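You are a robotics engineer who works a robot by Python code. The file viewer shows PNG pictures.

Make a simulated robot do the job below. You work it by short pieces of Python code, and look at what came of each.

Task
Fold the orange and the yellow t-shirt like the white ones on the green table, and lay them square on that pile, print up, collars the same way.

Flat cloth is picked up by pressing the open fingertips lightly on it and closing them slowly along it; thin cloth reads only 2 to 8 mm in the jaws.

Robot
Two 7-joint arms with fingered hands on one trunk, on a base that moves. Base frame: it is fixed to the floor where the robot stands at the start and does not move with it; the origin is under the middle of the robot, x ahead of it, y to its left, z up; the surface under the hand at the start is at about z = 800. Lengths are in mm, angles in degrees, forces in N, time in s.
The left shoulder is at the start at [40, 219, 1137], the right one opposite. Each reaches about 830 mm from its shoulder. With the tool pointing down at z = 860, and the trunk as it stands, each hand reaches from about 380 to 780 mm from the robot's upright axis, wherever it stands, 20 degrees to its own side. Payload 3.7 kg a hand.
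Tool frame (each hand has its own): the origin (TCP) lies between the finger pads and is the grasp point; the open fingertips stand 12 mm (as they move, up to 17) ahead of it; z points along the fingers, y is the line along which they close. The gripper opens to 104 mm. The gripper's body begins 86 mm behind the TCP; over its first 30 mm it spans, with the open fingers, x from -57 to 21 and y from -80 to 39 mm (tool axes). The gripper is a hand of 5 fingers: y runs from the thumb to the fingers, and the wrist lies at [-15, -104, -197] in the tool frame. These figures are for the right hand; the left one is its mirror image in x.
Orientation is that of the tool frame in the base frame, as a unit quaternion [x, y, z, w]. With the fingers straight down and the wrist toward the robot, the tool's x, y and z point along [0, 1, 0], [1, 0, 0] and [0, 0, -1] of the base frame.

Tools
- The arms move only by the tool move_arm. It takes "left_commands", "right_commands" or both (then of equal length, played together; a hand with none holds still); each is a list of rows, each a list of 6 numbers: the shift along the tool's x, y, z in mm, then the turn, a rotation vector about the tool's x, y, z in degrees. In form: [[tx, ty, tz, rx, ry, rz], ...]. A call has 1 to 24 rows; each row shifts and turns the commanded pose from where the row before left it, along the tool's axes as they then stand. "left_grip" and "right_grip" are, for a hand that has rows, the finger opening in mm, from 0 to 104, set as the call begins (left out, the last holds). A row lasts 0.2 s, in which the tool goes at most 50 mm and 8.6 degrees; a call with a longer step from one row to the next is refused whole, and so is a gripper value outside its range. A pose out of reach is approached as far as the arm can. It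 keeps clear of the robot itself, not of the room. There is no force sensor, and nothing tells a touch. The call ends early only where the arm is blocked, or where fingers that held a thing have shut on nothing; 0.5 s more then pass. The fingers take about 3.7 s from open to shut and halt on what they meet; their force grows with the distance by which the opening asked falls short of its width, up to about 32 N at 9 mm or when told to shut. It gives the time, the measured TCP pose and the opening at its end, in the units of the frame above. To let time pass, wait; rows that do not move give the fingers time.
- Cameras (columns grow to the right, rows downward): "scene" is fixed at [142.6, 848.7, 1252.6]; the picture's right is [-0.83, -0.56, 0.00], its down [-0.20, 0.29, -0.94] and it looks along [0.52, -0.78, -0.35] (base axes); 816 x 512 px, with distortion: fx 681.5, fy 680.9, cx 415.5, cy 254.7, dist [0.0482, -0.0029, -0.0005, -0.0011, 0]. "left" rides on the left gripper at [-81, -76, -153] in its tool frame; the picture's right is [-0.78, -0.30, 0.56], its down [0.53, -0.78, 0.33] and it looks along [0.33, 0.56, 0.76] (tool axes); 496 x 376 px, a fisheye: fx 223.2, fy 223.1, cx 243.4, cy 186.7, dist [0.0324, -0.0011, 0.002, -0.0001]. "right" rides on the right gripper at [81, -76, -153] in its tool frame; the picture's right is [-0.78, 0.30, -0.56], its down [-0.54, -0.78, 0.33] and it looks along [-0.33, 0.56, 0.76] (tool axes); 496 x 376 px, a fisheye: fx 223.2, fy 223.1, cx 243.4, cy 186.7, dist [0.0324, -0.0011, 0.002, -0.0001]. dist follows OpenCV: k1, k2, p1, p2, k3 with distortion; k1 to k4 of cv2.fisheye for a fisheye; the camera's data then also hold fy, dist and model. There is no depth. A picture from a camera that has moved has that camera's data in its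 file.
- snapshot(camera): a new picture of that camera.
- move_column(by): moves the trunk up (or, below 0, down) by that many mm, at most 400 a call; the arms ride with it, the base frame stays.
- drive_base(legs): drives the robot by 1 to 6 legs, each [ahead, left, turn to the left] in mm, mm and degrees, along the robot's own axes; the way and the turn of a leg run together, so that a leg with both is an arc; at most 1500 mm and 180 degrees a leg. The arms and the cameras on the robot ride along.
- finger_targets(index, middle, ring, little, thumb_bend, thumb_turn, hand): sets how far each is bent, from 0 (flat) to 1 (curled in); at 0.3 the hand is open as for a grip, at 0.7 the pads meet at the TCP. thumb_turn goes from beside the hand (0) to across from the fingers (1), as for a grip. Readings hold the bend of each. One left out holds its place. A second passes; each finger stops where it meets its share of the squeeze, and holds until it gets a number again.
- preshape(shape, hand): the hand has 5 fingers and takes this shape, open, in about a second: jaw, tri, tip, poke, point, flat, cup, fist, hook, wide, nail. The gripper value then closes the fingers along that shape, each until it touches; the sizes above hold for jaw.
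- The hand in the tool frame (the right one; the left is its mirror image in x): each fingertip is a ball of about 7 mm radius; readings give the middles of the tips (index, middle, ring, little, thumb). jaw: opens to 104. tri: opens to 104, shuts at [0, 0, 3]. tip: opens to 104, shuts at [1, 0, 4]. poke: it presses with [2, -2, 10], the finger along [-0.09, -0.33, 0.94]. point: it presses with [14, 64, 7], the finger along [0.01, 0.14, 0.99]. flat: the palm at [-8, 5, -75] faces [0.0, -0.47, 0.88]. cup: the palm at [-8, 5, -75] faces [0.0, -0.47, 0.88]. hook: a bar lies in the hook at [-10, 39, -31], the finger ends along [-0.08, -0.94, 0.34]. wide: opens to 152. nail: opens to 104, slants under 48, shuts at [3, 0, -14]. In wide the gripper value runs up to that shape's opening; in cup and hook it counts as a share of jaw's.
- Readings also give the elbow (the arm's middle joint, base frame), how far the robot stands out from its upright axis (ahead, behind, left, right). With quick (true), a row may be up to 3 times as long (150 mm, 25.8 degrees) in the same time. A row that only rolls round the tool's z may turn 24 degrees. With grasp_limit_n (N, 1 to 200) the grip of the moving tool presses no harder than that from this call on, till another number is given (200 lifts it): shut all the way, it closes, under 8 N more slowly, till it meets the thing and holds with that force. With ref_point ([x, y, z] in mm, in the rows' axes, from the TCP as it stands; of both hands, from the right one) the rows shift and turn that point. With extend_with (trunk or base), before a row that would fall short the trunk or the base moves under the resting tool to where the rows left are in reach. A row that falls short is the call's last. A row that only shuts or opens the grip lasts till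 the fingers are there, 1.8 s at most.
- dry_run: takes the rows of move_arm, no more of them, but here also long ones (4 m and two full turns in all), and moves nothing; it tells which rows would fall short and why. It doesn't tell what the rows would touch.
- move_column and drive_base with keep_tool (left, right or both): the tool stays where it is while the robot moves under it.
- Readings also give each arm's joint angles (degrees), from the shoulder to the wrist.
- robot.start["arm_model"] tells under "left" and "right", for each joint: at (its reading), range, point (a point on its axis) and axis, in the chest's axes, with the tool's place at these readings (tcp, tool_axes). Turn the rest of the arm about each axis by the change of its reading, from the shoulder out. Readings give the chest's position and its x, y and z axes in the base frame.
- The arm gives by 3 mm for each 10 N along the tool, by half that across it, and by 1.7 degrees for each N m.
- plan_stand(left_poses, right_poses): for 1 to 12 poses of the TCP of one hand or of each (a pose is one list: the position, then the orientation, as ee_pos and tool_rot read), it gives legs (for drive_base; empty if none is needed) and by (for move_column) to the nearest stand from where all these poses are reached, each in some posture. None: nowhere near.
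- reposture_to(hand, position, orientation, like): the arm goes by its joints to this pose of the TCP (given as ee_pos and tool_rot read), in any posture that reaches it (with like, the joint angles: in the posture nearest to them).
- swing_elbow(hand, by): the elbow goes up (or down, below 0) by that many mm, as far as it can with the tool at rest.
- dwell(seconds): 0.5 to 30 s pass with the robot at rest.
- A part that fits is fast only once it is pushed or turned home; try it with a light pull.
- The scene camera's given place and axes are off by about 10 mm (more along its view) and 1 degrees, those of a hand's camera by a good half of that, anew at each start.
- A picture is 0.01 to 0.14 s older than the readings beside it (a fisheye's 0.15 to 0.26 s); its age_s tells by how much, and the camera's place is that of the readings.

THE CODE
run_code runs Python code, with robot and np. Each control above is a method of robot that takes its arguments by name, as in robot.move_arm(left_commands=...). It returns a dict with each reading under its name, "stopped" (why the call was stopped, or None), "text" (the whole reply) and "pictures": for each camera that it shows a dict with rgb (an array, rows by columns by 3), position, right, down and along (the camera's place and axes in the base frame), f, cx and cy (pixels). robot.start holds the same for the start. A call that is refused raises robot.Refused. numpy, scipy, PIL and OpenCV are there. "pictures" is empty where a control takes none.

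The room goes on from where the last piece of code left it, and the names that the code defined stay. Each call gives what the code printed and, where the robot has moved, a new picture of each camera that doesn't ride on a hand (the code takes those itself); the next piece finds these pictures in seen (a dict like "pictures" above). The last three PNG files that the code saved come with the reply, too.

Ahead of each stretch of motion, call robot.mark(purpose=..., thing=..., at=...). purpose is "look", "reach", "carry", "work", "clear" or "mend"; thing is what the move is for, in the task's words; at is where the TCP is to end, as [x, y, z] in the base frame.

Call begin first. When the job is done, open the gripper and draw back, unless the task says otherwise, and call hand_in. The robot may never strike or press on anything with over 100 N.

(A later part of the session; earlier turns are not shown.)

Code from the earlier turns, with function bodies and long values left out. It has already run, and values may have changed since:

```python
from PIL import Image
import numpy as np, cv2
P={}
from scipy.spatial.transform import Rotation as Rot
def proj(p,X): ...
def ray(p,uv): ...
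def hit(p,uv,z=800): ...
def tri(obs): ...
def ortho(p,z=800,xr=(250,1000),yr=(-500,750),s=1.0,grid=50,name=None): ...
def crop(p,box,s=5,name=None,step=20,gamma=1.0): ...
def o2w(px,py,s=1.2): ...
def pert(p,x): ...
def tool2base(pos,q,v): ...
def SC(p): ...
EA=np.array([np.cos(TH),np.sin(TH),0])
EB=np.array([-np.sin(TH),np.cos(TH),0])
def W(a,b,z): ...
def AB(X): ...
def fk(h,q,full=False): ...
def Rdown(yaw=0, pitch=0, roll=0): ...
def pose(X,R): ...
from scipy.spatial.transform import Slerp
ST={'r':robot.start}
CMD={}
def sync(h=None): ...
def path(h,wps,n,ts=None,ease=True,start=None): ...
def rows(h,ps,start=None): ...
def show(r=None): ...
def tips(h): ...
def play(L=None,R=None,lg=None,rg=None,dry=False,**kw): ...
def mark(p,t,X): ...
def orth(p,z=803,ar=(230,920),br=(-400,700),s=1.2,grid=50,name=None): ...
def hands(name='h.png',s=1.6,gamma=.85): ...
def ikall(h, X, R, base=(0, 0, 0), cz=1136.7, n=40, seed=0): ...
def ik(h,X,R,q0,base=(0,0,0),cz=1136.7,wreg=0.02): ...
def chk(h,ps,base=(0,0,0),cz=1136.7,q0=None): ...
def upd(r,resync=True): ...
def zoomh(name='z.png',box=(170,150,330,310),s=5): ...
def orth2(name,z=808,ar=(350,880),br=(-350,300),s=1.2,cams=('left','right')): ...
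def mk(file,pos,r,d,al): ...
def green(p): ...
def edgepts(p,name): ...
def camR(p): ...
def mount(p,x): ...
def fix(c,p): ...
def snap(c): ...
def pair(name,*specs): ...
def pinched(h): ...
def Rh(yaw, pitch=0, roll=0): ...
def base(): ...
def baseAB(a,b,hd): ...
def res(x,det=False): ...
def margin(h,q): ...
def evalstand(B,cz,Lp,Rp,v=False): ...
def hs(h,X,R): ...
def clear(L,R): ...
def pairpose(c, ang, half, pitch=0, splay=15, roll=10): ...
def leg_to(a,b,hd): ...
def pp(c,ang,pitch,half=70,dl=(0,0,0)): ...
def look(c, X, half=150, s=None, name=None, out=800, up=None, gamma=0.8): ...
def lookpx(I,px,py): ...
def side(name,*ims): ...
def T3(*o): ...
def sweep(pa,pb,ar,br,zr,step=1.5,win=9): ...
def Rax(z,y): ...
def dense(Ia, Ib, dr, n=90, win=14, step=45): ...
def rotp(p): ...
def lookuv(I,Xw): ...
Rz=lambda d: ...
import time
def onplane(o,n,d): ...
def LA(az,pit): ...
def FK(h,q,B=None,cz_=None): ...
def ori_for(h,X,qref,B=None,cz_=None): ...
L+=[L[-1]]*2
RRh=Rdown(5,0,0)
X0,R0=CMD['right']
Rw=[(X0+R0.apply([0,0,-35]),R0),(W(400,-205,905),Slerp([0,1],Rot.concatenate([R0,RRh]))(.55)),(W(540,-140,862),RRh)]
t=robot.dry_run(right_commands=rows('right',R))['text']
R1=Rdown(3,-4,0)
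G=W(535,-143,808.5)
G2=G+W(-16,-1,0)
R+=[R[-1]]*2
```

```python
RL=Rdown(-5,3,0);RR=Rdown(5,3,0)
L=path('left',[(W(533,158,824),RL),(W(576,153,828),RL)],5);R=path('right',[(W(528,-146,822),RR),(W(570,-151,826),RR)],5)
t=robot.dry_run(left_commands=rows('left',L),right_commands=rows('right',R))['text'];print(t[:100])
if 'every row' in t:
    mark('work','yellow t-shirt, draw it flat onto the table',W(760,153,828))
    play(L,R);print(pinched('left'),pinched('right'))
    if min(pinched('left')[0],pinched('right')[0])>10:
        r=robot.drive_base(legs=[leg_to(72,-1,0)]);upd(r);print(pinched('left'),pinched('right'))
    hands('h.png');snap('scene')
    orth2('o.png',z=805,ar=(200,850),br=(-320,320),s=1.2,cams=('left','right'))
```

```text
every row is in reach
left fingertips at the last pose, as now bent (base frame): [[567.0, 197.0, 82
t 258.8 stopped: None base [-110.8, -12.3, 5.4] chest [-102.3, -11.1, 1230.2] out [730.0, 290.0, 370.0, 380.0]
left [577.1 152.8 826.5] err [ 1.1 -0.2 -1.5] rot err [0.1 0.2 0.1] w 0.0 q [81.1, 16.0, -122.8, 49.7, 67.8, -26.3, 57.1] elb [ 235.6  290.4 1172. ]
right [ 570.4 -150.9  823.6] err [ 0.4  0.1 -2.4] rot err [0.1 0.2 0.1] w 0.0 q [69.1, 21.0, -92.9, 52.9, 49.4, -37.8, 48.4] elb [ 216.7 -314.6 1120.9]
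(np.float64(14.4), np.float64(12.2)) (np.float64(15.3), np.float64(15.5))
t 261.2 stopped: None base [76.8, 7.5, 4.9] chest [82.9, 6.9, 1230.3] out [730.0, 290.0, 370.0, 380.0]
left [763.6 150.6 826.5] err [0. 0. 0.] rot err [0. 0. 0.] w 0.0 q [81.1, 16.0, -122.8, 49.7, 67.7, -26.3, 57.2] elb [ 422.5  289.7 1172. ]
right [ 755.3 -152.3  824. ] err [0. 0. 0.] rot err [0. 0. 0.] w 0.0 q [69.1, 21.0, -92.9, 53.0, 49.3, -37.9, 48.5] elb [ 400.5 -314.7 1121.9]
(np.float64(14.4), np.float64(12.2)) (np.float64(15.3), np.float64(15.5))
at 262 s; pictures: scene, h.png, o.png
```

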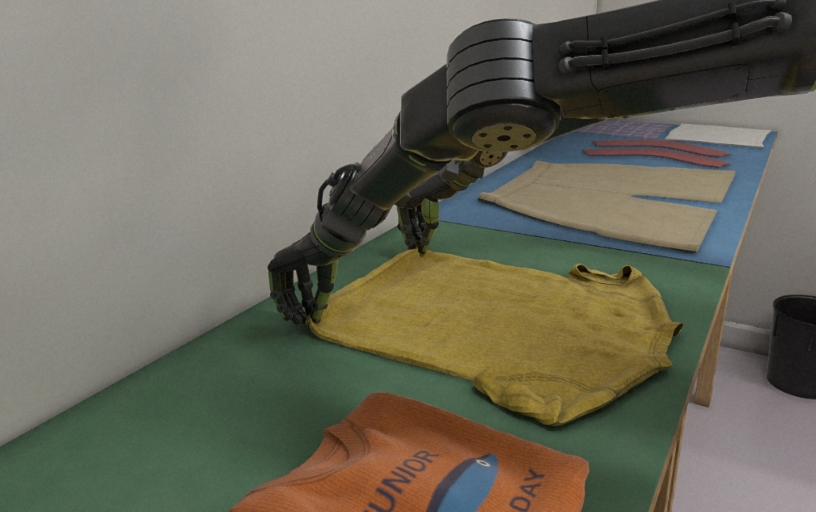

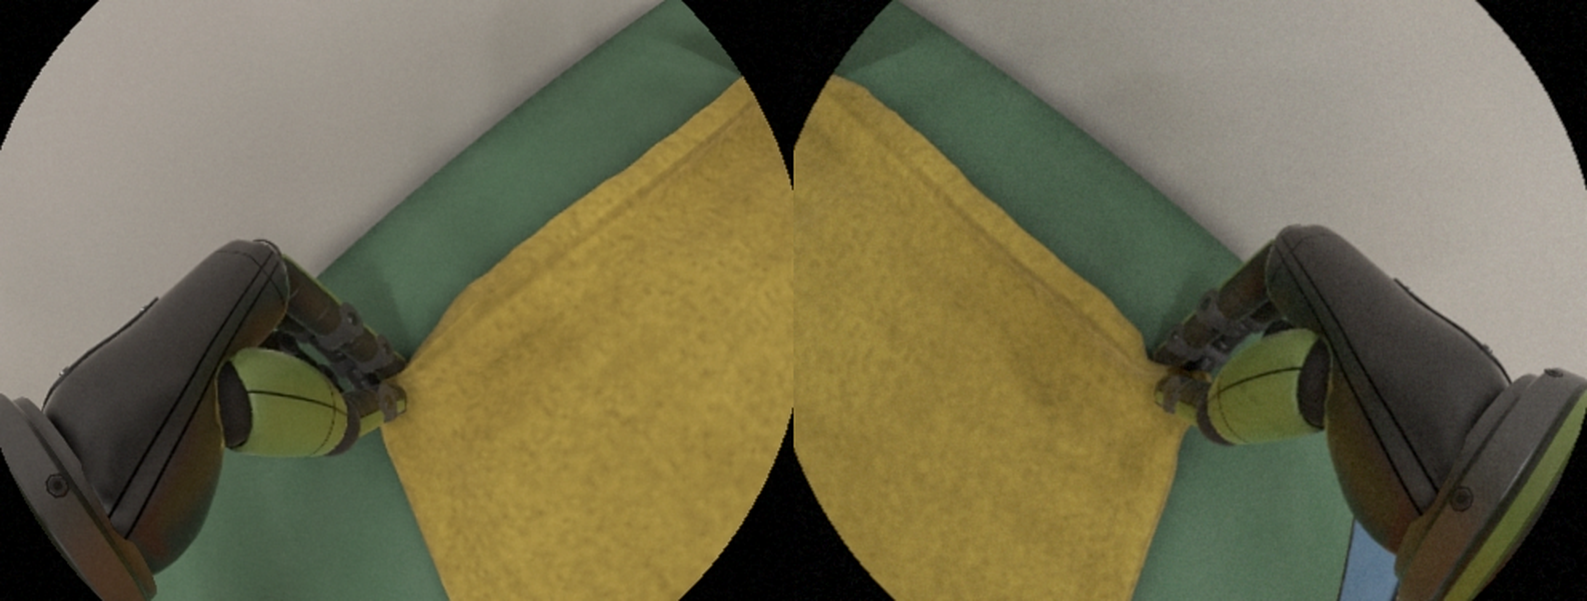

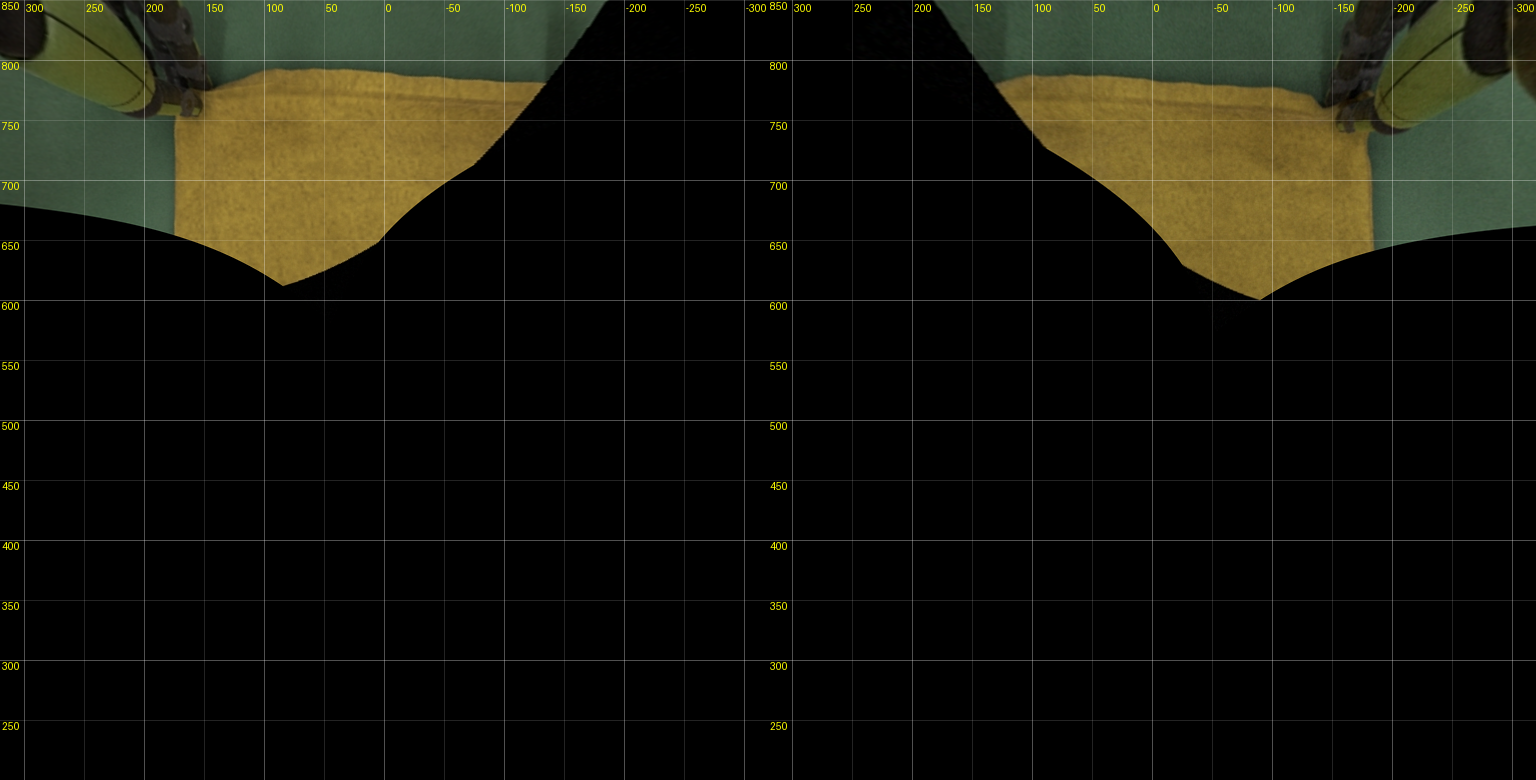

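```python
orth(P['scene'],z=806,ar=(240,850),br=(-340,320),s=1.7,name='o.png')
I=Image.fromarray(P['scene']['rgb']).crop((280,220,720,450)).resize((1760,920),Image.LANCZOS);I.save('s.png')
```

```text
at 262 s; pictures: o.png, s.png
```

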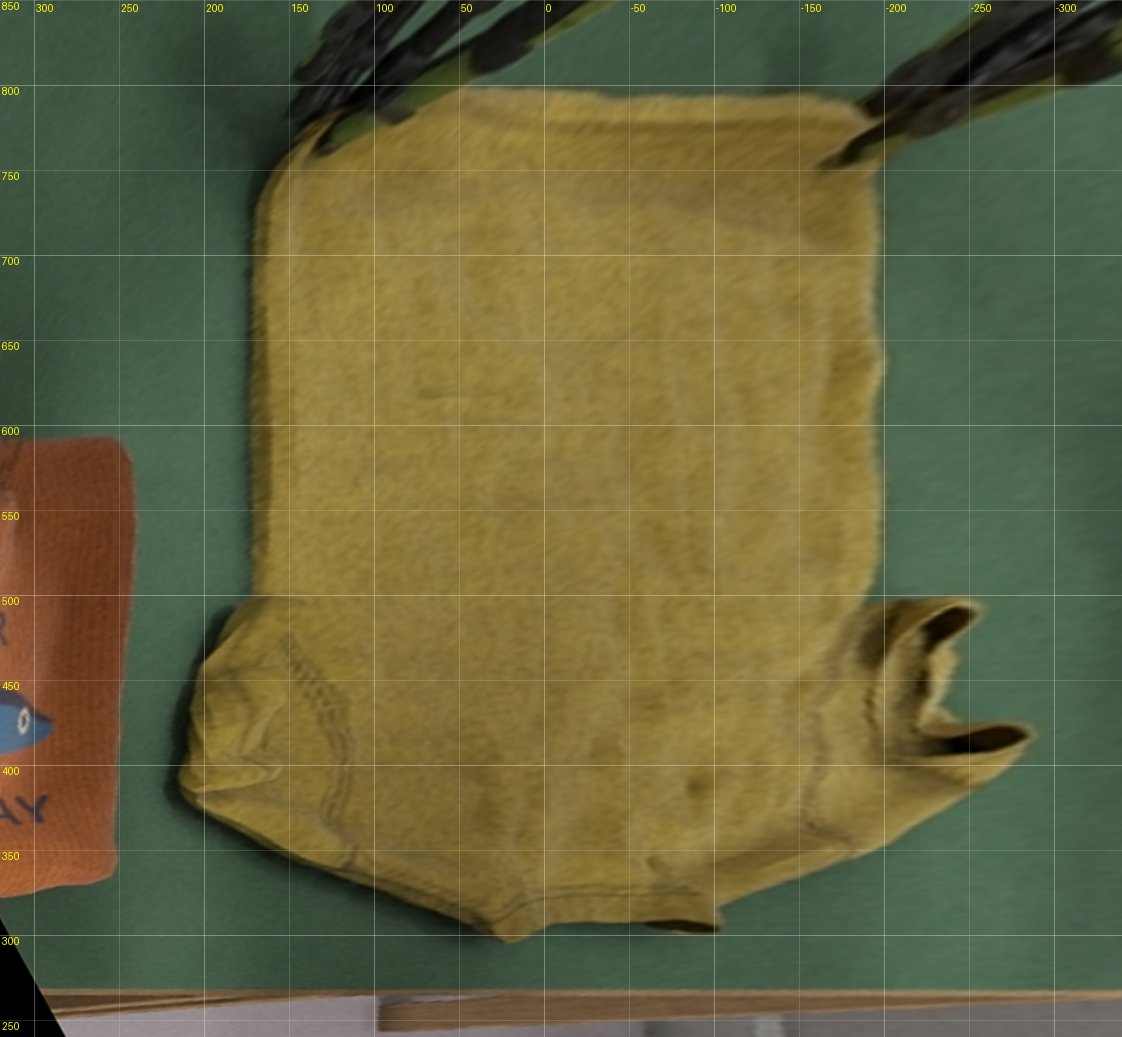

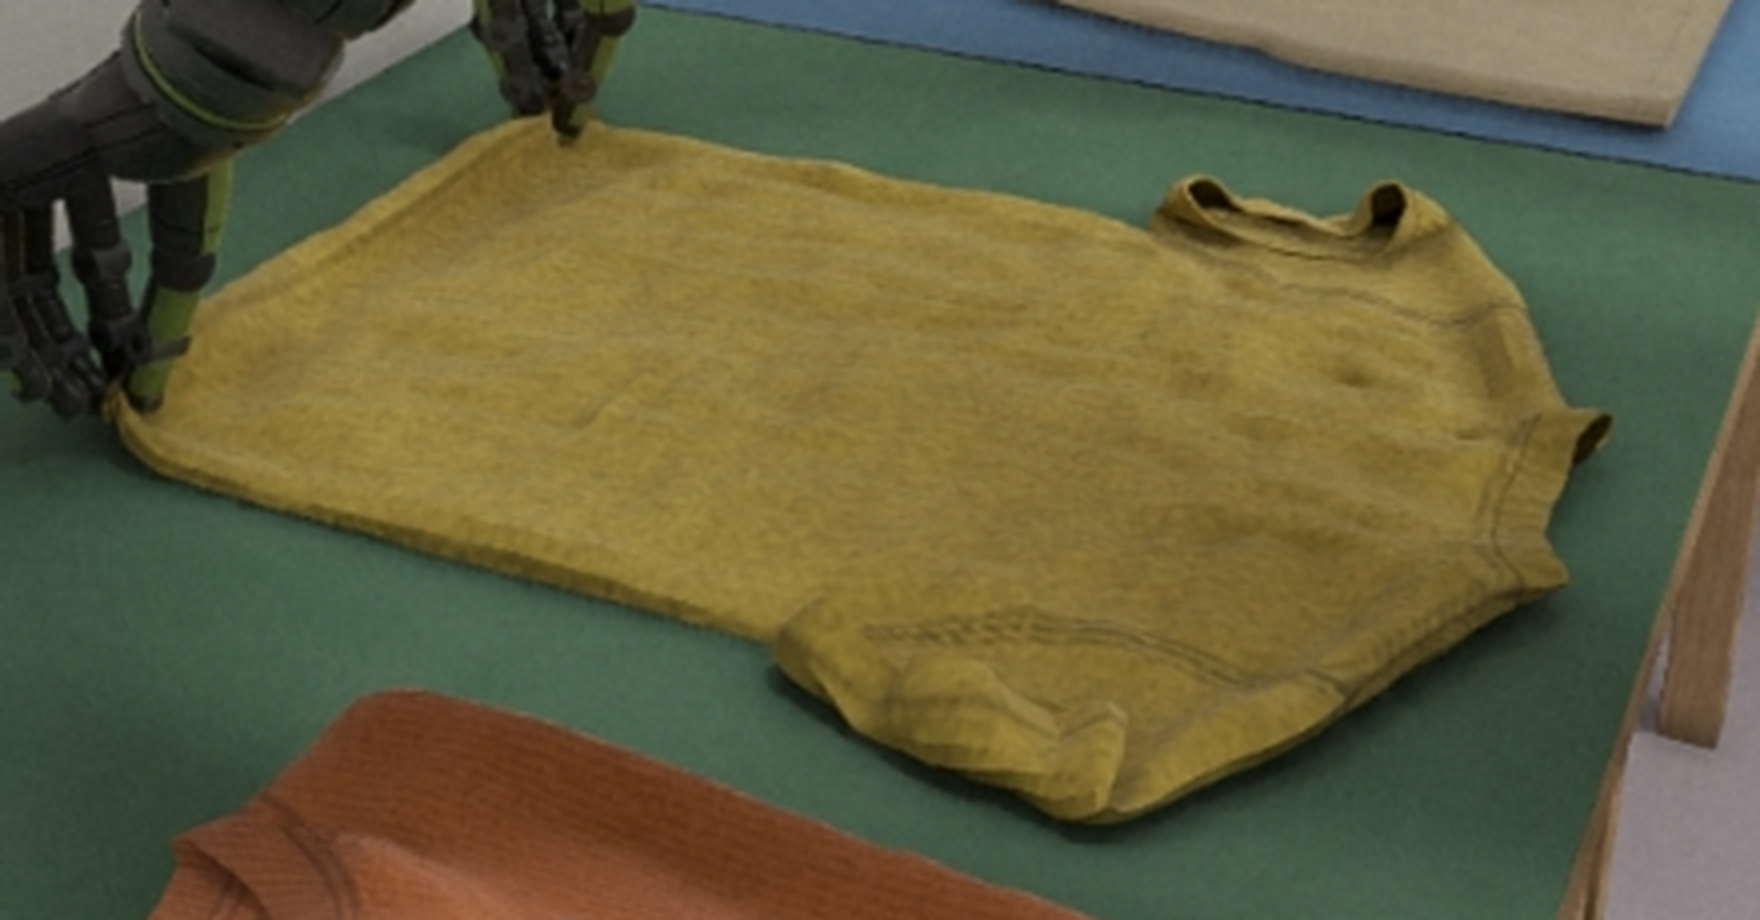

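```python
def foldposes(sg,yf,yn,rollf=0):
    # sg=+1 left side fold; yf,yn: yaw of far and near hand
    def R_(yaw,lean,fw=0):
        return Rot.from_rotvec(EA*np.radians(sg*lean))*Rot.from_rotvec(EB*np.radians(-fw))*Rdown(yaw,0,0)
    far=[(W(762,-6+sg*163,809),R_(yf,0,rollf)),(W(762,-6+sg*100,870),R_(yf,15,rollf)),(W(762,-6+sg*46,832),R_(yf,38,rollf))]
    near=[(W(405,-6+sg*190,815),R_(yn,0)),(W(405,-6+sg*100,940),R_(yn,15)),(W(405,-6-sg*40,835),R_(yn,38))]
    return far,near
import itertools
for nm,yf,yn,farhand in [('A2',90,-90,'right'),('A2b',90,90,'right'),('A2c',-90,-90,'right'),('A1',-90,90,'left'),('A1b',-90,-90,'left')]:
    far,near=foldposes(1,yf,yn,10)
    res=[]
    for b,hd,c_ in itertools.product((0,70),(-20,0,20),(1150,1229)):
        B_=baseAB(75,b,hd)
        res.append((evalstand(B_,c_,*((far,near) if farhand=='left' else (near,far))),b,hd,c_))
    print(nm,sorted(res)[::-1][:5])
```

```text
A2 [(np.float64(-56.7), 0, 20, 1150), (np.float64(-73.6), 0, 20, 1229), (np.float64(-95.3), 70, 20, 1229), (np.float64(-98.7), 70, 20, 1150), (np.float64(-131.5), 70, 0, 1150)]
A2b [(np.float64(-244.7), 0, 0, 1229), (np.float64(-249.0), 0, 0, 1150), (np.float64(-316.8), 70, -20, 1150), (np.float64(-353.0), 70, 0, 1229), (np.float64(-356.6), 70, 0, 1150)]
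A2c [(np.float64(-124.6), 70, 20, 1150), (np.float64(-155.5), 70, 20, 1229), (np.float64(-194.4), 0, 20, 1150), (np.float64(-240.4), 0, 20, 1229), (np.float64(-271.3), 70, 0, 1150)]
A1 [(np.float64(4.7), 0, -20, 1150), (np.float64(1.0), 0, -20, 1229), (np.float64(-15.2), 70, -20, 1150), (np.float64(-51.6), 70, -20, 1229), (np.float64(-118.1), 0, 0, 1150)]
A1b [(np.float64(-158.6), 0, 0, 1229), (np.float64(-165.8), 0, 0, 1150), (np.float64(-174.2), 70, 0, 1150), (np.float64(-198.1), 70, -20, 1229), (np.float64(-210.3), 70, 0, 1229)]
at 262 s; pictures: none, as the robot has not moved
```

```python
import linecache
ks=[k for k in linecache.cache if 'site-packages' not in k and 'lib/python' not in k]
print(len(ks),ks[:3],ks[-3:])
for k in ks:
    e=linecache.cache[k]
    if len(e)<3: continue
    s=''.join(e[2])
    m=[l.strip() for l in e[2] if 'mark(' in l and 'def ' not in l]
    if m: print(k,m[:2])
```

```text
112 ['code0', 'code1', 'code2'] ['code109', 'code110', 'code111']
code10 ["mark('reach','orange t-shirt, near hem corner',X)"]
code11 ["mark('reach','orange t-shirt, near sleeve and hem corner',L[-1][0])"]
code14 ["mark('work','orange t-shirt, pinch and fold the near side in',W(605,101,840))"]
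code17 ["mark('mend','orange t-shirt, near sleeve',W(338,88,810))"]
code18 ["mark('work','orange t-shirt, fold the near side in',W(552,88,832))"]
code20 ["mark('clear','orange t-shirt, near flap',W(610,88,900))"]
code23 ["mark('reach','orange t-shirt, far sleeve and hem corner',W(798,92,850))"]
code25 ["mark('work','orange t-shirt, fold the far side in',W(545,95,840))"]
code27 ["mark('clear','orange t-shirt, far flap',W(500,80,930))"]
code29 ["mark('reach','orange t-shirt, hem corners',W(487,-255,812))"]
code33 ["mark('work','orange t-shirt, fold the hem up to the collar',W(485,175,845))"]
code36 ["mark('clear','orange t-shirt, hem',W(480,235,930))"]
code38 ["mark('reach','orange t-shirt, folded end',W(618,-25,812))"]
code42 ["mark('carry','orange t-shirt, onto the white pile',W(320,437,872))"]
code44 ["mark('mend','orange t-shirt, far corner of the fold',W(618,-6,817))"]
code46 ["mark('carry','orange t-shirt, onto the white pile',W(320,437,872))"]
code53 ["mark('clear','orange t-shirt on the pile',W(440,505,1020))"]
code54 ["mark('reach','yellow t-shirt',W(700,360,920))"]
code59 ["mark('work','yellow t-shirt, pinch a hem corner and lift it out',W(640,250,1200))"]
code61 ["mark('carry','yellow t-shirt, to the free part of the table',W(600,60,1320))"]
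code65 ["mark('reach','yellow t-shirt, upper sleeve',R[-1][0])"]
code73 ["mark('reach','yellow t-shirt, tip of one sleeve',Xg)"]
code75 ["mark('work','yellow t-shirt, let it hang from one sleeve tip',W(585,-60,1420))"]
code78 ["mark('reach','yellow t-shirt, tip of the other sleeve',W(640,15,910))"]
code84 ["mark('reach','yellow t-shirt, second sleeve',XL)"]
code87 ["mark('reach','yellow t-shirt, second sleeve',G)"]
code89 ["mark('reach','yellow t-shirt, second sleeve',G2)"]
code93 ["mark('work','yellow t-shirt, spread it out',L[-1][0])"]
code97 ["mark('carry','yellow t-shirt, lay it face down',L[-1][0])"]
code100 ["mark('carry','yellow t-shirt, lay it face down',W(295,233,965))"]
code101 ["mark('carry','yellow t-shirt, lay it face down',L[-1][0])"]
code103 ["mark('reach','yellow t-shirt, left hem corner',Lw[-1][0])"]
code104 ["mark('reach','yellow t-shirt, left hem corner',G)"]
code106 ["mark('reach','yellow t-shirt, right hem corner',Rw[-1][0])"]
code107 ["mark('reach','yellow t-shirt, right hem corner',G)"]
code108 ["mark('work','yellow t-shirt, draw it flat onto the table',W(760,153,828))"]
at 262 s; pictures: none, as the robot has not moved
```

```python
def RF(yaw,lean,fw=0):
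    # lean>0: fingers point toward +b; fw>0: fingers point toward +a
    return Rot.from_rotvec(EA*np.radians(lean))*Rot.from_rotvec(EB*np.radians(-fw))*Rdown(yaw,0,0)
print(AB(RF(0,30,0).apply([0,0,100])),AB(RF(0,0,30).apply([0,0,100])))
def evalh(h,ps,B,c_,v=False):
    best=-999
    for q in ([60,30,-70,100,45,-80,55.],[60,40,-70,90,60,-30,-40.],[40,60,-70,110,0,-30,130.],[60,30,-90,70,120,50,-20.]):
        q=np.array(q);out=[];log=[]
        for X,R in ps:
            q,e,el=ik(h,X,R,q,B,c_);out.append(margin(h,q)-e*3);log.append((AB(X).tolist(),q.round().tolist(),round(e,1),AB(el).round().tolist()))
        if min(out)>best:best=min(out);bl=log
        if best>18:break
    if v:
        for l in bl:print('   ',h,l)
    return round(float(best),1)
farP=lambda sg,y,fw=10,le=38:[(W(762,-6+sg*163,809),RF(sg*y,0,fw)),(W(762,-6+sg*100,870),RF(sg*y,sg*15,fw+5)),(W(762,-6+sg*46,832),RF(sg*y,sg*le,fw+10))]
nearP=lambda sg,y,fw=0,le=35:[(W(405,-6+sg*185,820),RF(sg*y,0,fw)),(W(405,-6+sg*100,930),RF(sg*y,sg*15,fw)),(W(405,-6-sg*40,835),RF(sg*y,sg*le,fw))]
t0=time.time()
for b,hd in [(0,-20),(0,0),(0,20),(80,-10),(80,10)]:
    B_=baseAB(80,b,hd)
    print(b,hd,'far L',[(y,evalh('left',farP(1,y),B_,1170)) for y in(-90,-60)],'far R',[(y,evalh('right',farP(1,y),B_,1170)) for y in(90,60)],
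      'near L',[(y,evalh('left',nearP(1,y),B_,1170)) for y in(-90,-60)],'near R',[(y,evalh('right',nearP(1,y),B_,1170)) for y in(90,60)])
print(time.time()-t0)
```

```text
[ -0.   50.  -86.6] [ 50.    0.  -86.6]
0 -20 far L [(-90, 40.2), (-60, 43.2)] far R [(90, -396.2), (60, -329.1)] near L [(-90, 1.2), (-60, -90.2)] near R [(90, 6.0), (60, 7.6)]
0 0 far L [(-90, -65.3), (-60, 18.6)] far R [(90, -191.5), (60, -108.6)] near L [(-90, 17.4), (-60, 6.7)] near R [(90, 26.1), (60, 16.6)]
0 20 far L [(-90, -231.4), (-60, -144.6)] far R [(90, -22.5), (60, 34.9)] near L [(-90, 5.8), (-60, 6.7)] near R [(90, 9.8), (60, 1.6)]
80 -10 far L [(-90, -38.6), (-60, 22.6)] far R [(90, -213.3), (60, -124.1)] near L [(-90, 15.3), (-60, 6.4)] near R [(90, 28.0), (60, 16.9)]
80 10 far L [(-90, -210.5), (-60, -127.7)] far R [(90, -44.0), (60, 29.7)] near L [(-90, 1.1), (-60, 1.2)] near R [(90, 11.4), (60, 1.4)]
19.116043090820312
at 262 s; pictures: none, as the robot has not moved
```

```python
Bs=base()
for c_ in (1230,1160,1110):
    print(c_,'far L',[(y,fw,evalh('left',farP(1,y,fw),Bs,c_)) for y,fw in((-60,10),(-70,12),(-80,15))],'far R',[(y,fw,evalh('right',farP(-1,y,fw),Bs,c_)) for y,fw in((-60,10),(-70,12),(-80,15))],
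      'near R',evalh('right',nearP(1,90),Bs,c_),'near L',evalh('left',nearP(-1,90),Bs,c_))
evalh('left',farP(1,-70,12),Bs,1160,True);evalh('right',nearP(1,90),Bs,1160,True)
```

```text
1230 far L [(-60, 10, -10.9), (-70, 12, -32.5), (-80, 15, -47.4)] far R [(-60, 10, -15.5), (-70, 12, -37.1), (-80, 15, -51.9)] near R 25.6 near L 23.5
1160 far L [(-60, 10, 19.1), (-70, 12, 16.6), (-80, 15, 1.7)] far R [(-60, 10, 20.9), (-70, 12, 16.7), (-80, 15, -3.5)] near R 26.0 near L 24.0
1110 far L [(-60, 10, 21.5), (-70, 12, 19.4), (-80, 15, 17.5)] far R [(-60, 10, 23.3), (-70, 12, 21.2), (-80, 15, 19.1)] near R 24.9 near L 23.7
    left ([762.0, 157.0, 809.0], [72.0, 15.0, -78.0, 23.0, 116.0, -53.0, -84.0], np.float64(0.0), [416.0, 280.0, 1069.0])
    left ([762.0, 94.0, 870.0], [81.0, 15.0, -90.0, 46.0, 92.0, -49.0, -51.0], np.float64(0.0), [426.0, 281.0, 1112.0])
    left ([762.0, 40.0, 832.0], [78.0, -6.0, -96.0, 28.0, 70.0, -53.0, -44.0], np.float64(0.0), [424.0, 164.0, 1096.0])
    right ([405.0, 179.0, 820.0], [58.0, 3.0, -83.0, 94.0, 61.0, -59.0, -3.0], np.float64(0.0), [388.0, -216.0, 996.0])
    right ([405.0, 94.0, 930.0], [59.0, 25.0, -70.0, 118.0, 73.0, -55.0, -7.0], np.float64(0.0), [373.0, -336.0, 1014.0])
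    right ([405.0, -46.0, 835.0], [14.0, 43.0, -38.0, 111.0, 107.0, -53.0, -71.0], np.float64(0.0), [191.0, -428.0, 933.0])
at 262 s; pictures: none, as the robot has not moved
```

```python
RL=CMD['left'][1];RR=CMD['right'][1]
L=path('left',[(W(764,150.6,820),RL)],2);R=path('right',[(W(765,-152.5,818),RR)],2)
mark('work','yellow t-shirt, draw it flat onto the table',L[-1][0])
play(L,R)
FL=RF(-72,0,12);NR=RF(90,0,0)
L=path('left',[(W(778,150.6,822),RL)],3,ease=False);R=path('right',[(W(779,-152.5,820),RR)],3,ease=False)
sl=Slerp([0,1],Rot.concatenate([RL,FL]));sr=Slerp([0,1],Rot.concatenate([RR,NR]))
L+=path('left',[(W(772,150,865),sl(.05)),(W(762,150,925),sl(.55)),(W(760,150,950),FL)],19,ts=[.2,.6,1],start=L[-1])
R+=path('right',[(W(765,-150,865),sr(.05)),(W(570,-30,945),sr(.55)),(W(415,165,965),NR)],19,ts=[.2,.6,1],start=R[-1])
print(clear(L,R))
t=robot.dry_run(left_commands=rows('left',L),right_commands=rows('right',R))['text'];print(t[:300])
play(L,R,dry=True)
```

```text
t 262.5 stopped: None base [76.8, 7.5, 4.9] chest [82.5, 7.1, 1230.3] out [730.0, 290.0, 360.0, 360.0]
left [763.3 151.  820.1] err [-0.7  0.4  0.1] rot err [0. 0. 0.] w 0.0 q [80.1, 15.5, -122.6, 48.3, 67.8, -25.8, 56.7] elb [ 421.4  286.7 1166.9]
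right [ 765.  -152.5  818.7] err [-0.  -0.   0.7] rot err [-0.   0.   0.1] w 0.0 q [68.7, 18.3, -92.4, 47.1, 52.2, -35.9, 44.3] elb [ 402.7 -300.9 1117.9]
[99, 99, 99, 101, 103, 105, 107, 119, 129, 139, 151, 142, 122, 109, 99, 92, 89, 91, 99, 112, 120, 125]
every row is in reach
left fingertips at the last pose, as now bent (base frame): [[741.0, 209.0, 944.0], [755.0, 217.0, 948.0], [767.0, 227.0, 956.0], [779.0, 232.0, 971.0], [741.0, 224.0, 946.0]]
right fingertips at the last pose, as now bent (base frame): [[391.0, 205.0, 961.0], [408.0, 206.0, 96
left_commands 22 max step 12.5 4.8
right_commands 22 max step 42.9 6.1
every row is in reach
left fingertips at the last pose, as now bent (base frame): [[741.0, 209.0, 944.0], [755.0, 217.0, 948.0], [767.0, 227.0, 956.0], [779.0, 232.0, 971.0], [741.0, 224.0, 946.0]]
right fingertips at the last pose, as now bent (base frame): [[391.0, 205.0, 961.0], [408.0, 206.0, 960.0], [425.0, 204.0, 966.0], [440.0, 207.0, 978.0], [400.0, 190.0, 962.0]]
at 263 s; pictures: scene
```

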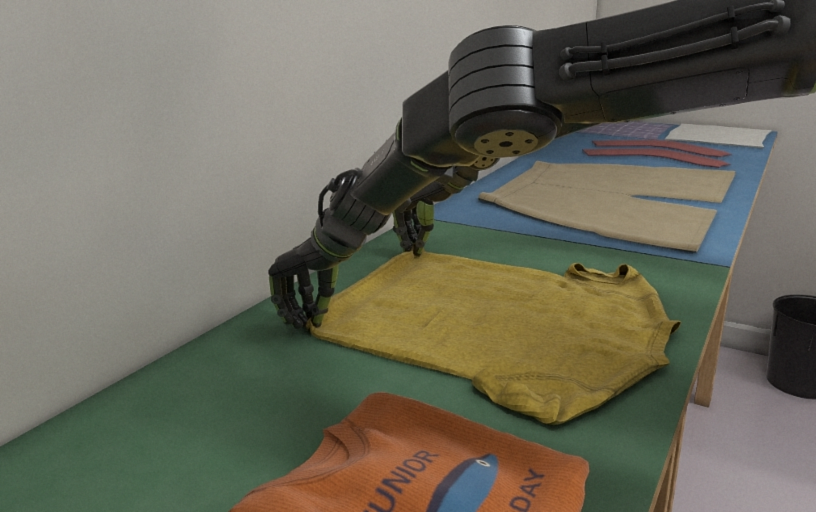

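```python
mark('reach','yellow t-shirt, left hem corner and left sleeve',W(760,150,865))
play(L,R,lg=34,rg=34)
upd(robot.move_column(by=-85))
hands('h.png');snap('scene')
a=orth(P['left'],z=805,ar=(680,860),br=(40,220),s=4);b=orth(P['right'],z=812,ar=(330,510),br=(80,260),s=4);side('o.png',a,b)
A=look('scene',W(420,180,815),half=90,out=800,gamma=.7);B=look('right',W(420,180,815),half=90,out=800,gamma=.7,up=EA);side('ab.png',A,B)
```

```text
t 268.2 stopped: None base [76.7, 7.5, 4.9] chest [81.6, 8.3, 1230.1] out [740.0, 290.0, 380.0, 280.0]
left [759.7 150.1 950. ] err [-0.3  0.1  0. ] rot err [-0.3 -0.1  0.2] w 35.6 q [79.2, 22.6, -83.7, 40.1, 114.9, -54.1, -70.8] elb [ 413.2  321.5 1176.9]
right [414.1 165.2 965.3] err [-0.9  0.2  0.3] rot err [-0.   0.1 -0.1] w 35.6 q [81.8, 6.0, -94.0, 100.6, 76.9, -49.8, 6.6] elb [ 431.1 -233.2 1184. ]
t 269.9 stopped: None base [76.7, 7.5, 4.9] chest [80.3, 8.1, 1145.3] out [740.0, 350.0, 380.0, 280.0]
left [759.4 150.4 867. ] err [0. 0. 0.] rot err [0. 0. 0.] w 35.6 q [80.1, 22.5, -86.0, 39.8, 117.2, -53.6, -71.3] elb [ 414.2  321.6 1095.9]
right [413.5 164.9 882.1] err [0. 0. 0.] rot err [0. 0. 0.] w 35.6 q [82.1, 6.1, -94.1, 100.7, 77.3, -49.7, 6.6] elb [ 432.  -233.3 1101.1]
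at 270 s; pictures: scene, h.png, o.png, ab.png
```

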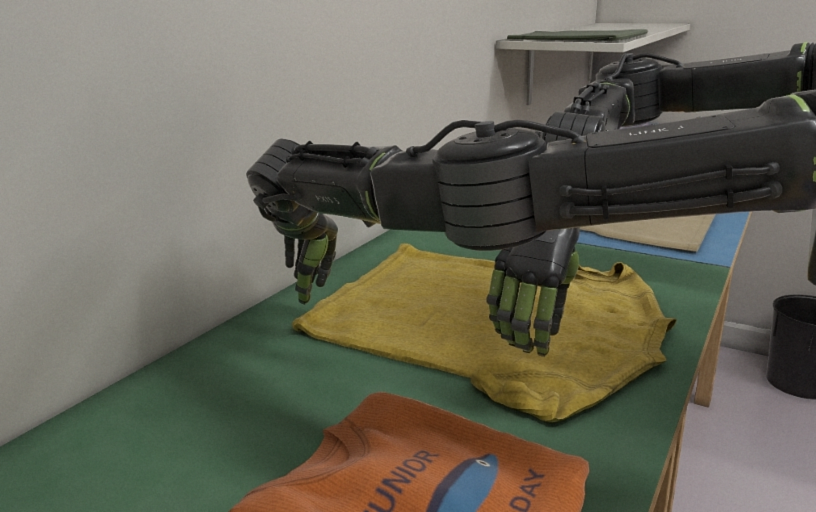

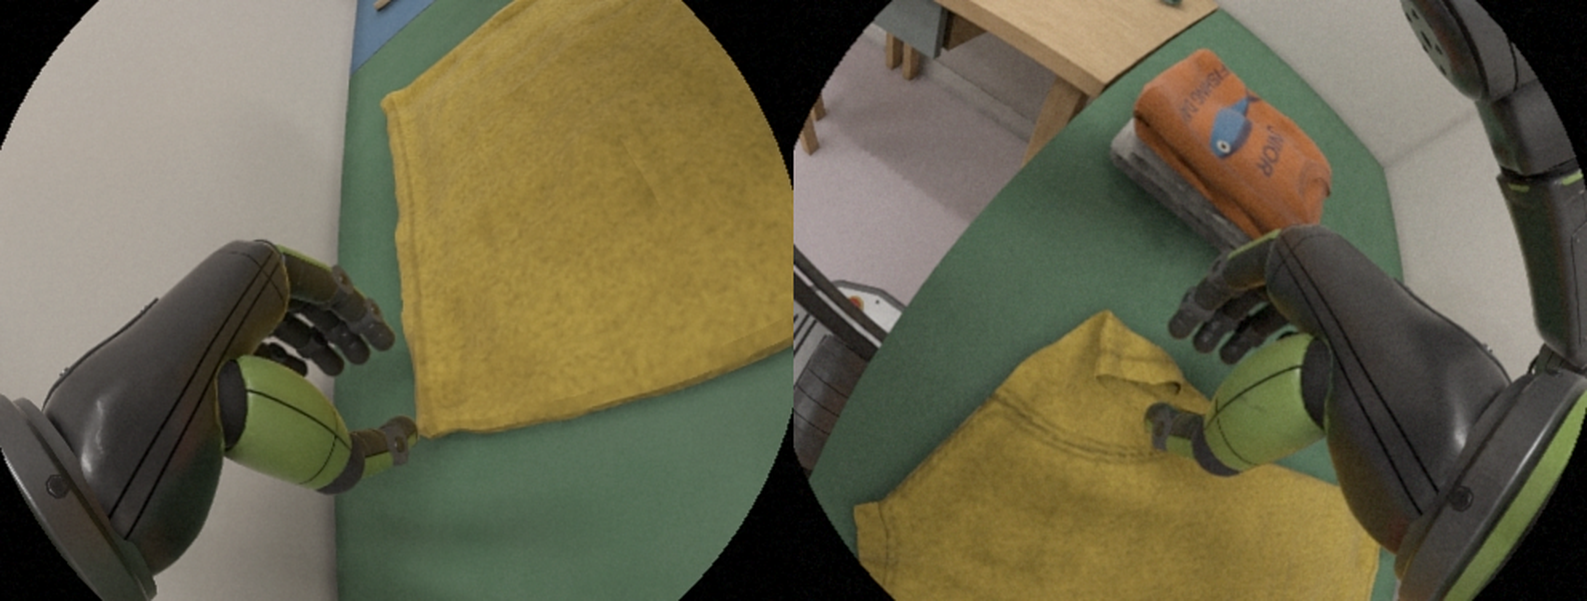

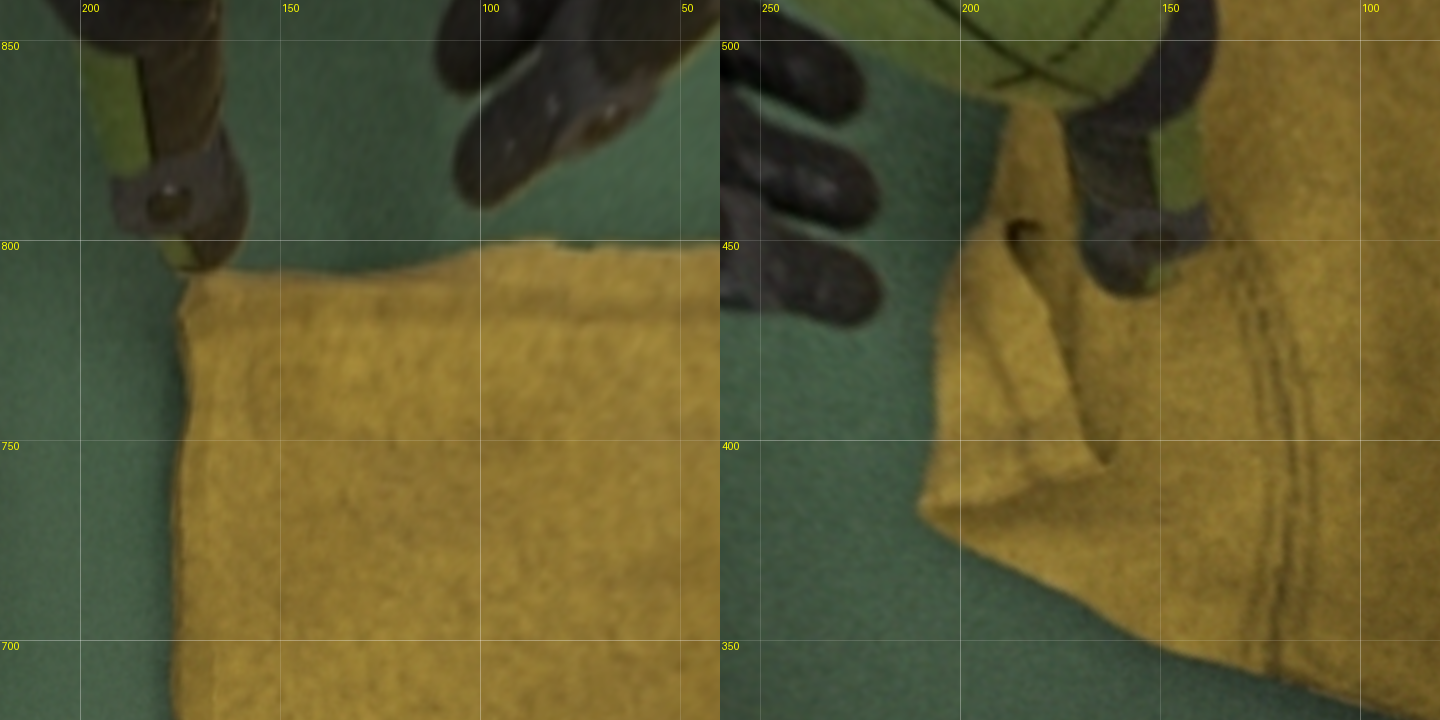

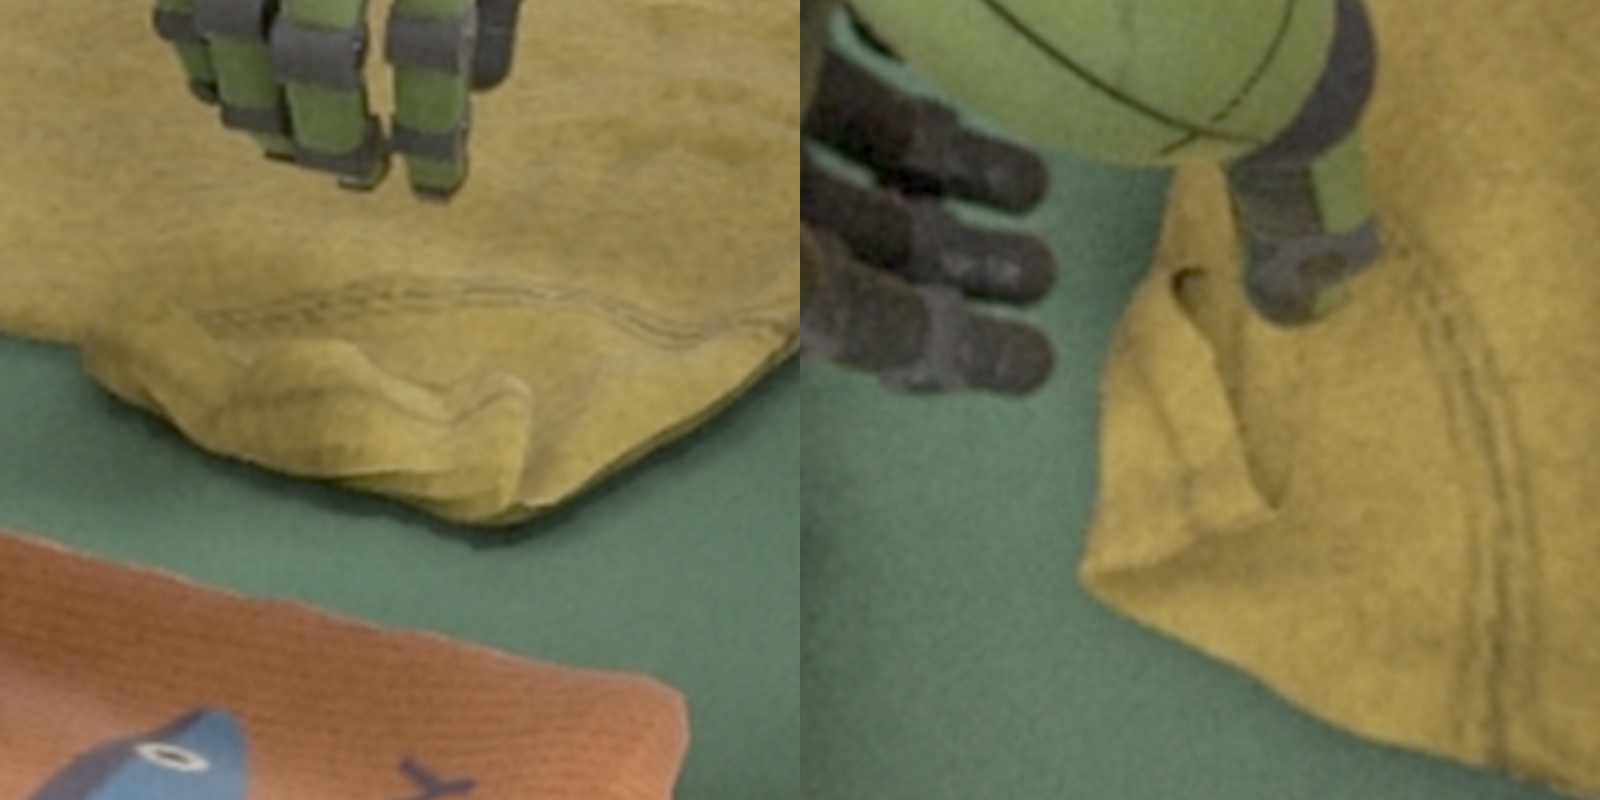

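```python
print('tip',T3(lookpx(A,525,383),lookpx(B,478,510)))
print('nose near',T3(lookpx(A,510,512),lookpx(B,283,575)))
print('lip mid',T3(lookpx(A,345,345),lookpx(B,385,310)))
print('lip dip',T3(lookpx(A,440,392),lookpx(B,435,410)))
f=dense(B,A,(-30,30),n=80,win=10)
for px in [(460,500),(420,490),(380,510),(340,520),(420,420),(380,420),(340,420),(390,340),(350,340),(500,450),(520,400),(560,500),(480,560),(680,500)]: print(px,f(*px))
A2=look('scene',W(410,185,820),half=45,out=800,gamma=.7);B2=look('right',W(410,185,820),half=45,out=800,gamma=.7,up=EA);side('ab.png',A2,B2)
```

```text
tip ([394.4, 162.8, 813.6], [1.2, 1.2])
nose near ([384.0, 210.2, 811.1], [1.0, 1.0])
lip mid ([435.0, 178.4, 826.6], [1.8, 1.8])
lip dip ([414.9, 171.6, 813.9], [1.9, 1.9])
(460, 500) ([405.6, 178.7, 777.4], 0.72)
(420, 490) ([397.2, 173.2, 820.5], 0.64)
(380, 510) ([401.4, 195.2, 790.1], 0.56)
(340, 520) ([393.1, 193.9, 815.9], 0.54)
(420, 420) ([414.9, 175.5, 814.3], 0.71)
(380, 420) ([422.1, 192.2, 797.7], 0.72)
(340, 420) ([423.8, 203.4, 796.7], 0.72)
(390, 340) ([425.6, 173.8, 835.9], 0.64)
(350, 340) ([431.7, 187.7, 825.6], 0.83)
(500, 450) ([417.4, 167.6, 778.3], 0.58)
(520, 400) ([426.9, 159.9, 784.9], 0.56)
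(560, 500) ([402.8, 152.6, 778.9], 0.45)
(480, 560) ([381.5, 161.0, 817.5], 0.62)
(680, 500) ([392.8, 120.9, 808.4], 0.35)
at 270 s; pictures: ab.png
```

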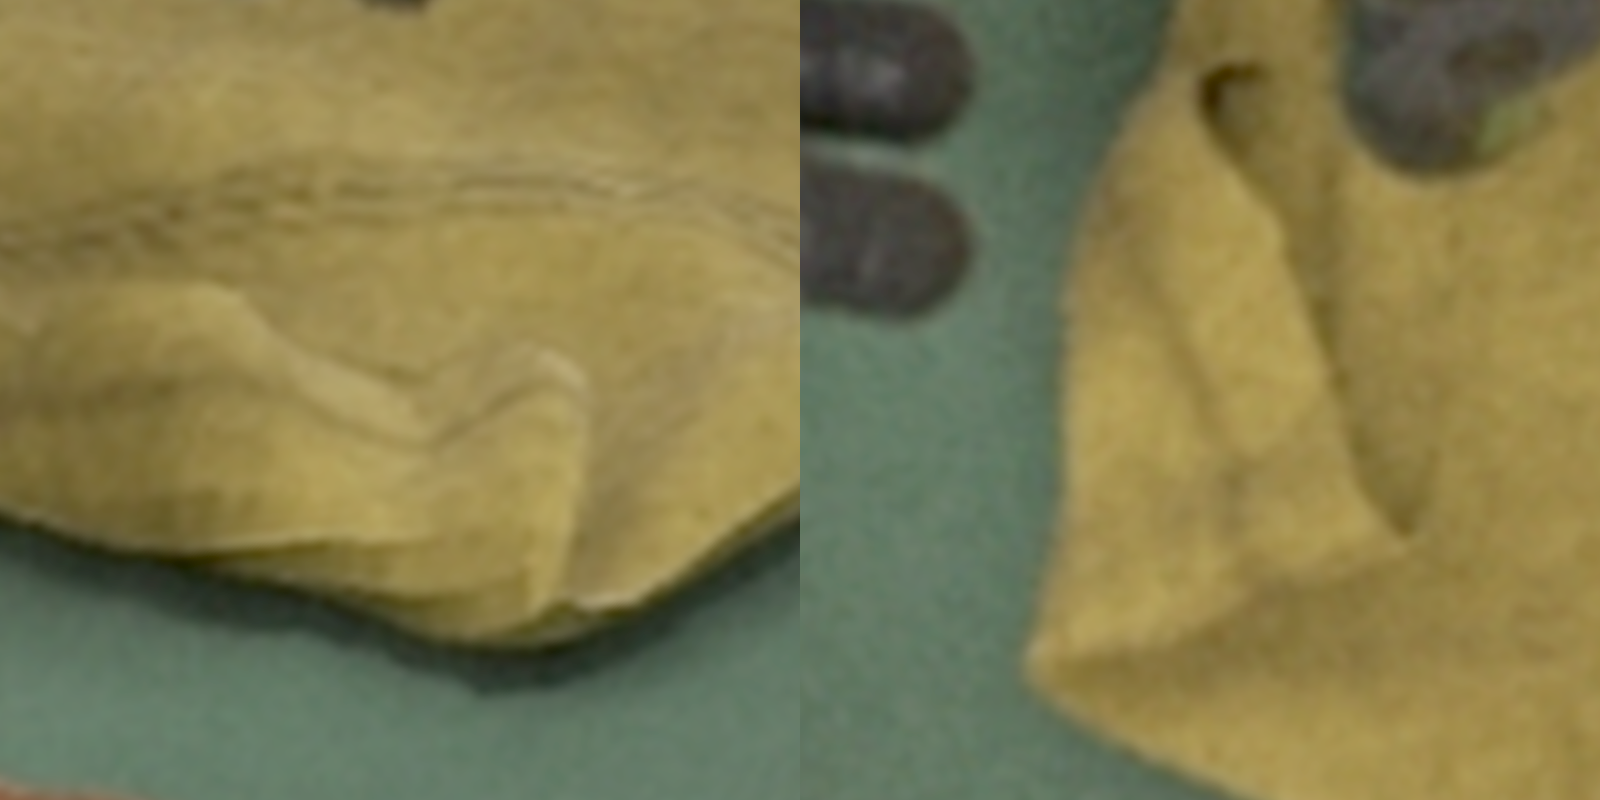

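```python
NR=RF(90,5,0)
GLp=W(763,160,810.5);GRp=W(408,182,813.5)
L=path('left',[(W(762,159,830),FL),(GLp,FL)],6,ts=[.6,1]);R=path('right',[(W(408,180,835),NR),(GRp,NR)],6,ts=[.6,1])
mark('reach','yellow t-shirt, left hem corner and left sleeve',GLp)
play(L,R,lg=34,rg=38);tips('left');tips('right')
for c in ['scene','left','right']: snap(c)
def zz(name='z.png',half=60,out=750):
    side(name,*[look(snap(h),np.array(ST['r'][h+'_ee_pos']),half=half,out=out,up=EA,gamma=.75) for h in('left','right')])
zz()
look('scene',W(410,185,820),half=60,out=700,gamma=.7,name='a.png');
```

```text
t 271.4 stopped: None base [76.7, 7.5, 5.0] chest [77.8, 7.2, 1145.6] out [740.0, 360.0, 350.0, 280.0]
left [762.8 159.6 815. ] err [-0.2 -0.4  4.5] rot err [ 0.5 -0.1 -0.1] w 36.4 q [74.8, 16.3, -81.8, 25.7, 118.1, -54.8, -82.7] elb [ 417.4  289.1 1068. ]
right [407.6 182.  813.7] err [-0.4 -0.   0.2] rot err [ 0.1 -0.3  0. ] w 39.1 q [72.2, 5.4, -98.2, 96.2, 67.6, -40.5, 4.8] elb [ 419.2 -229.9 1047. ]
left tool [[-5.5, 24.3, 3.5], [10.9, 24.4, 3.3], [28.2, 24.7, 0.5], [43.4, 26.5, -12.1], [-0.5, -25.3, 3.2]] bend [0.57, 0.57, 0.57, 0.57, 0.55, 1.0]
   ab [[765.7, 134.8, 811.9], [781.0, 139.8, 815.4], [796.6, 144.7, 821.7], [808.6, 147.6, 837.2], [755.4, 183.6, 810.3]]
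right tool [[6.3, 26.4, 3.5], [-11.1, 26.5, 4.4], [-27.6, 26.6, -0.2], [-42.7, 28.0, -12.1], [0.7, -27.5, 3.2]] bend [0.56, 0.55, 0.55, 0.56, 0.55, 1.0]
   ab [[401.3, 208.6, 812.5], [418.7, 208.8, 811.7], [435.2, 208.5, 816.4], [450.2, 208.9, 828.5], [406.9, 154.9, 808.1]]
at 271 s; pictures: scene, z.png, a.png
```

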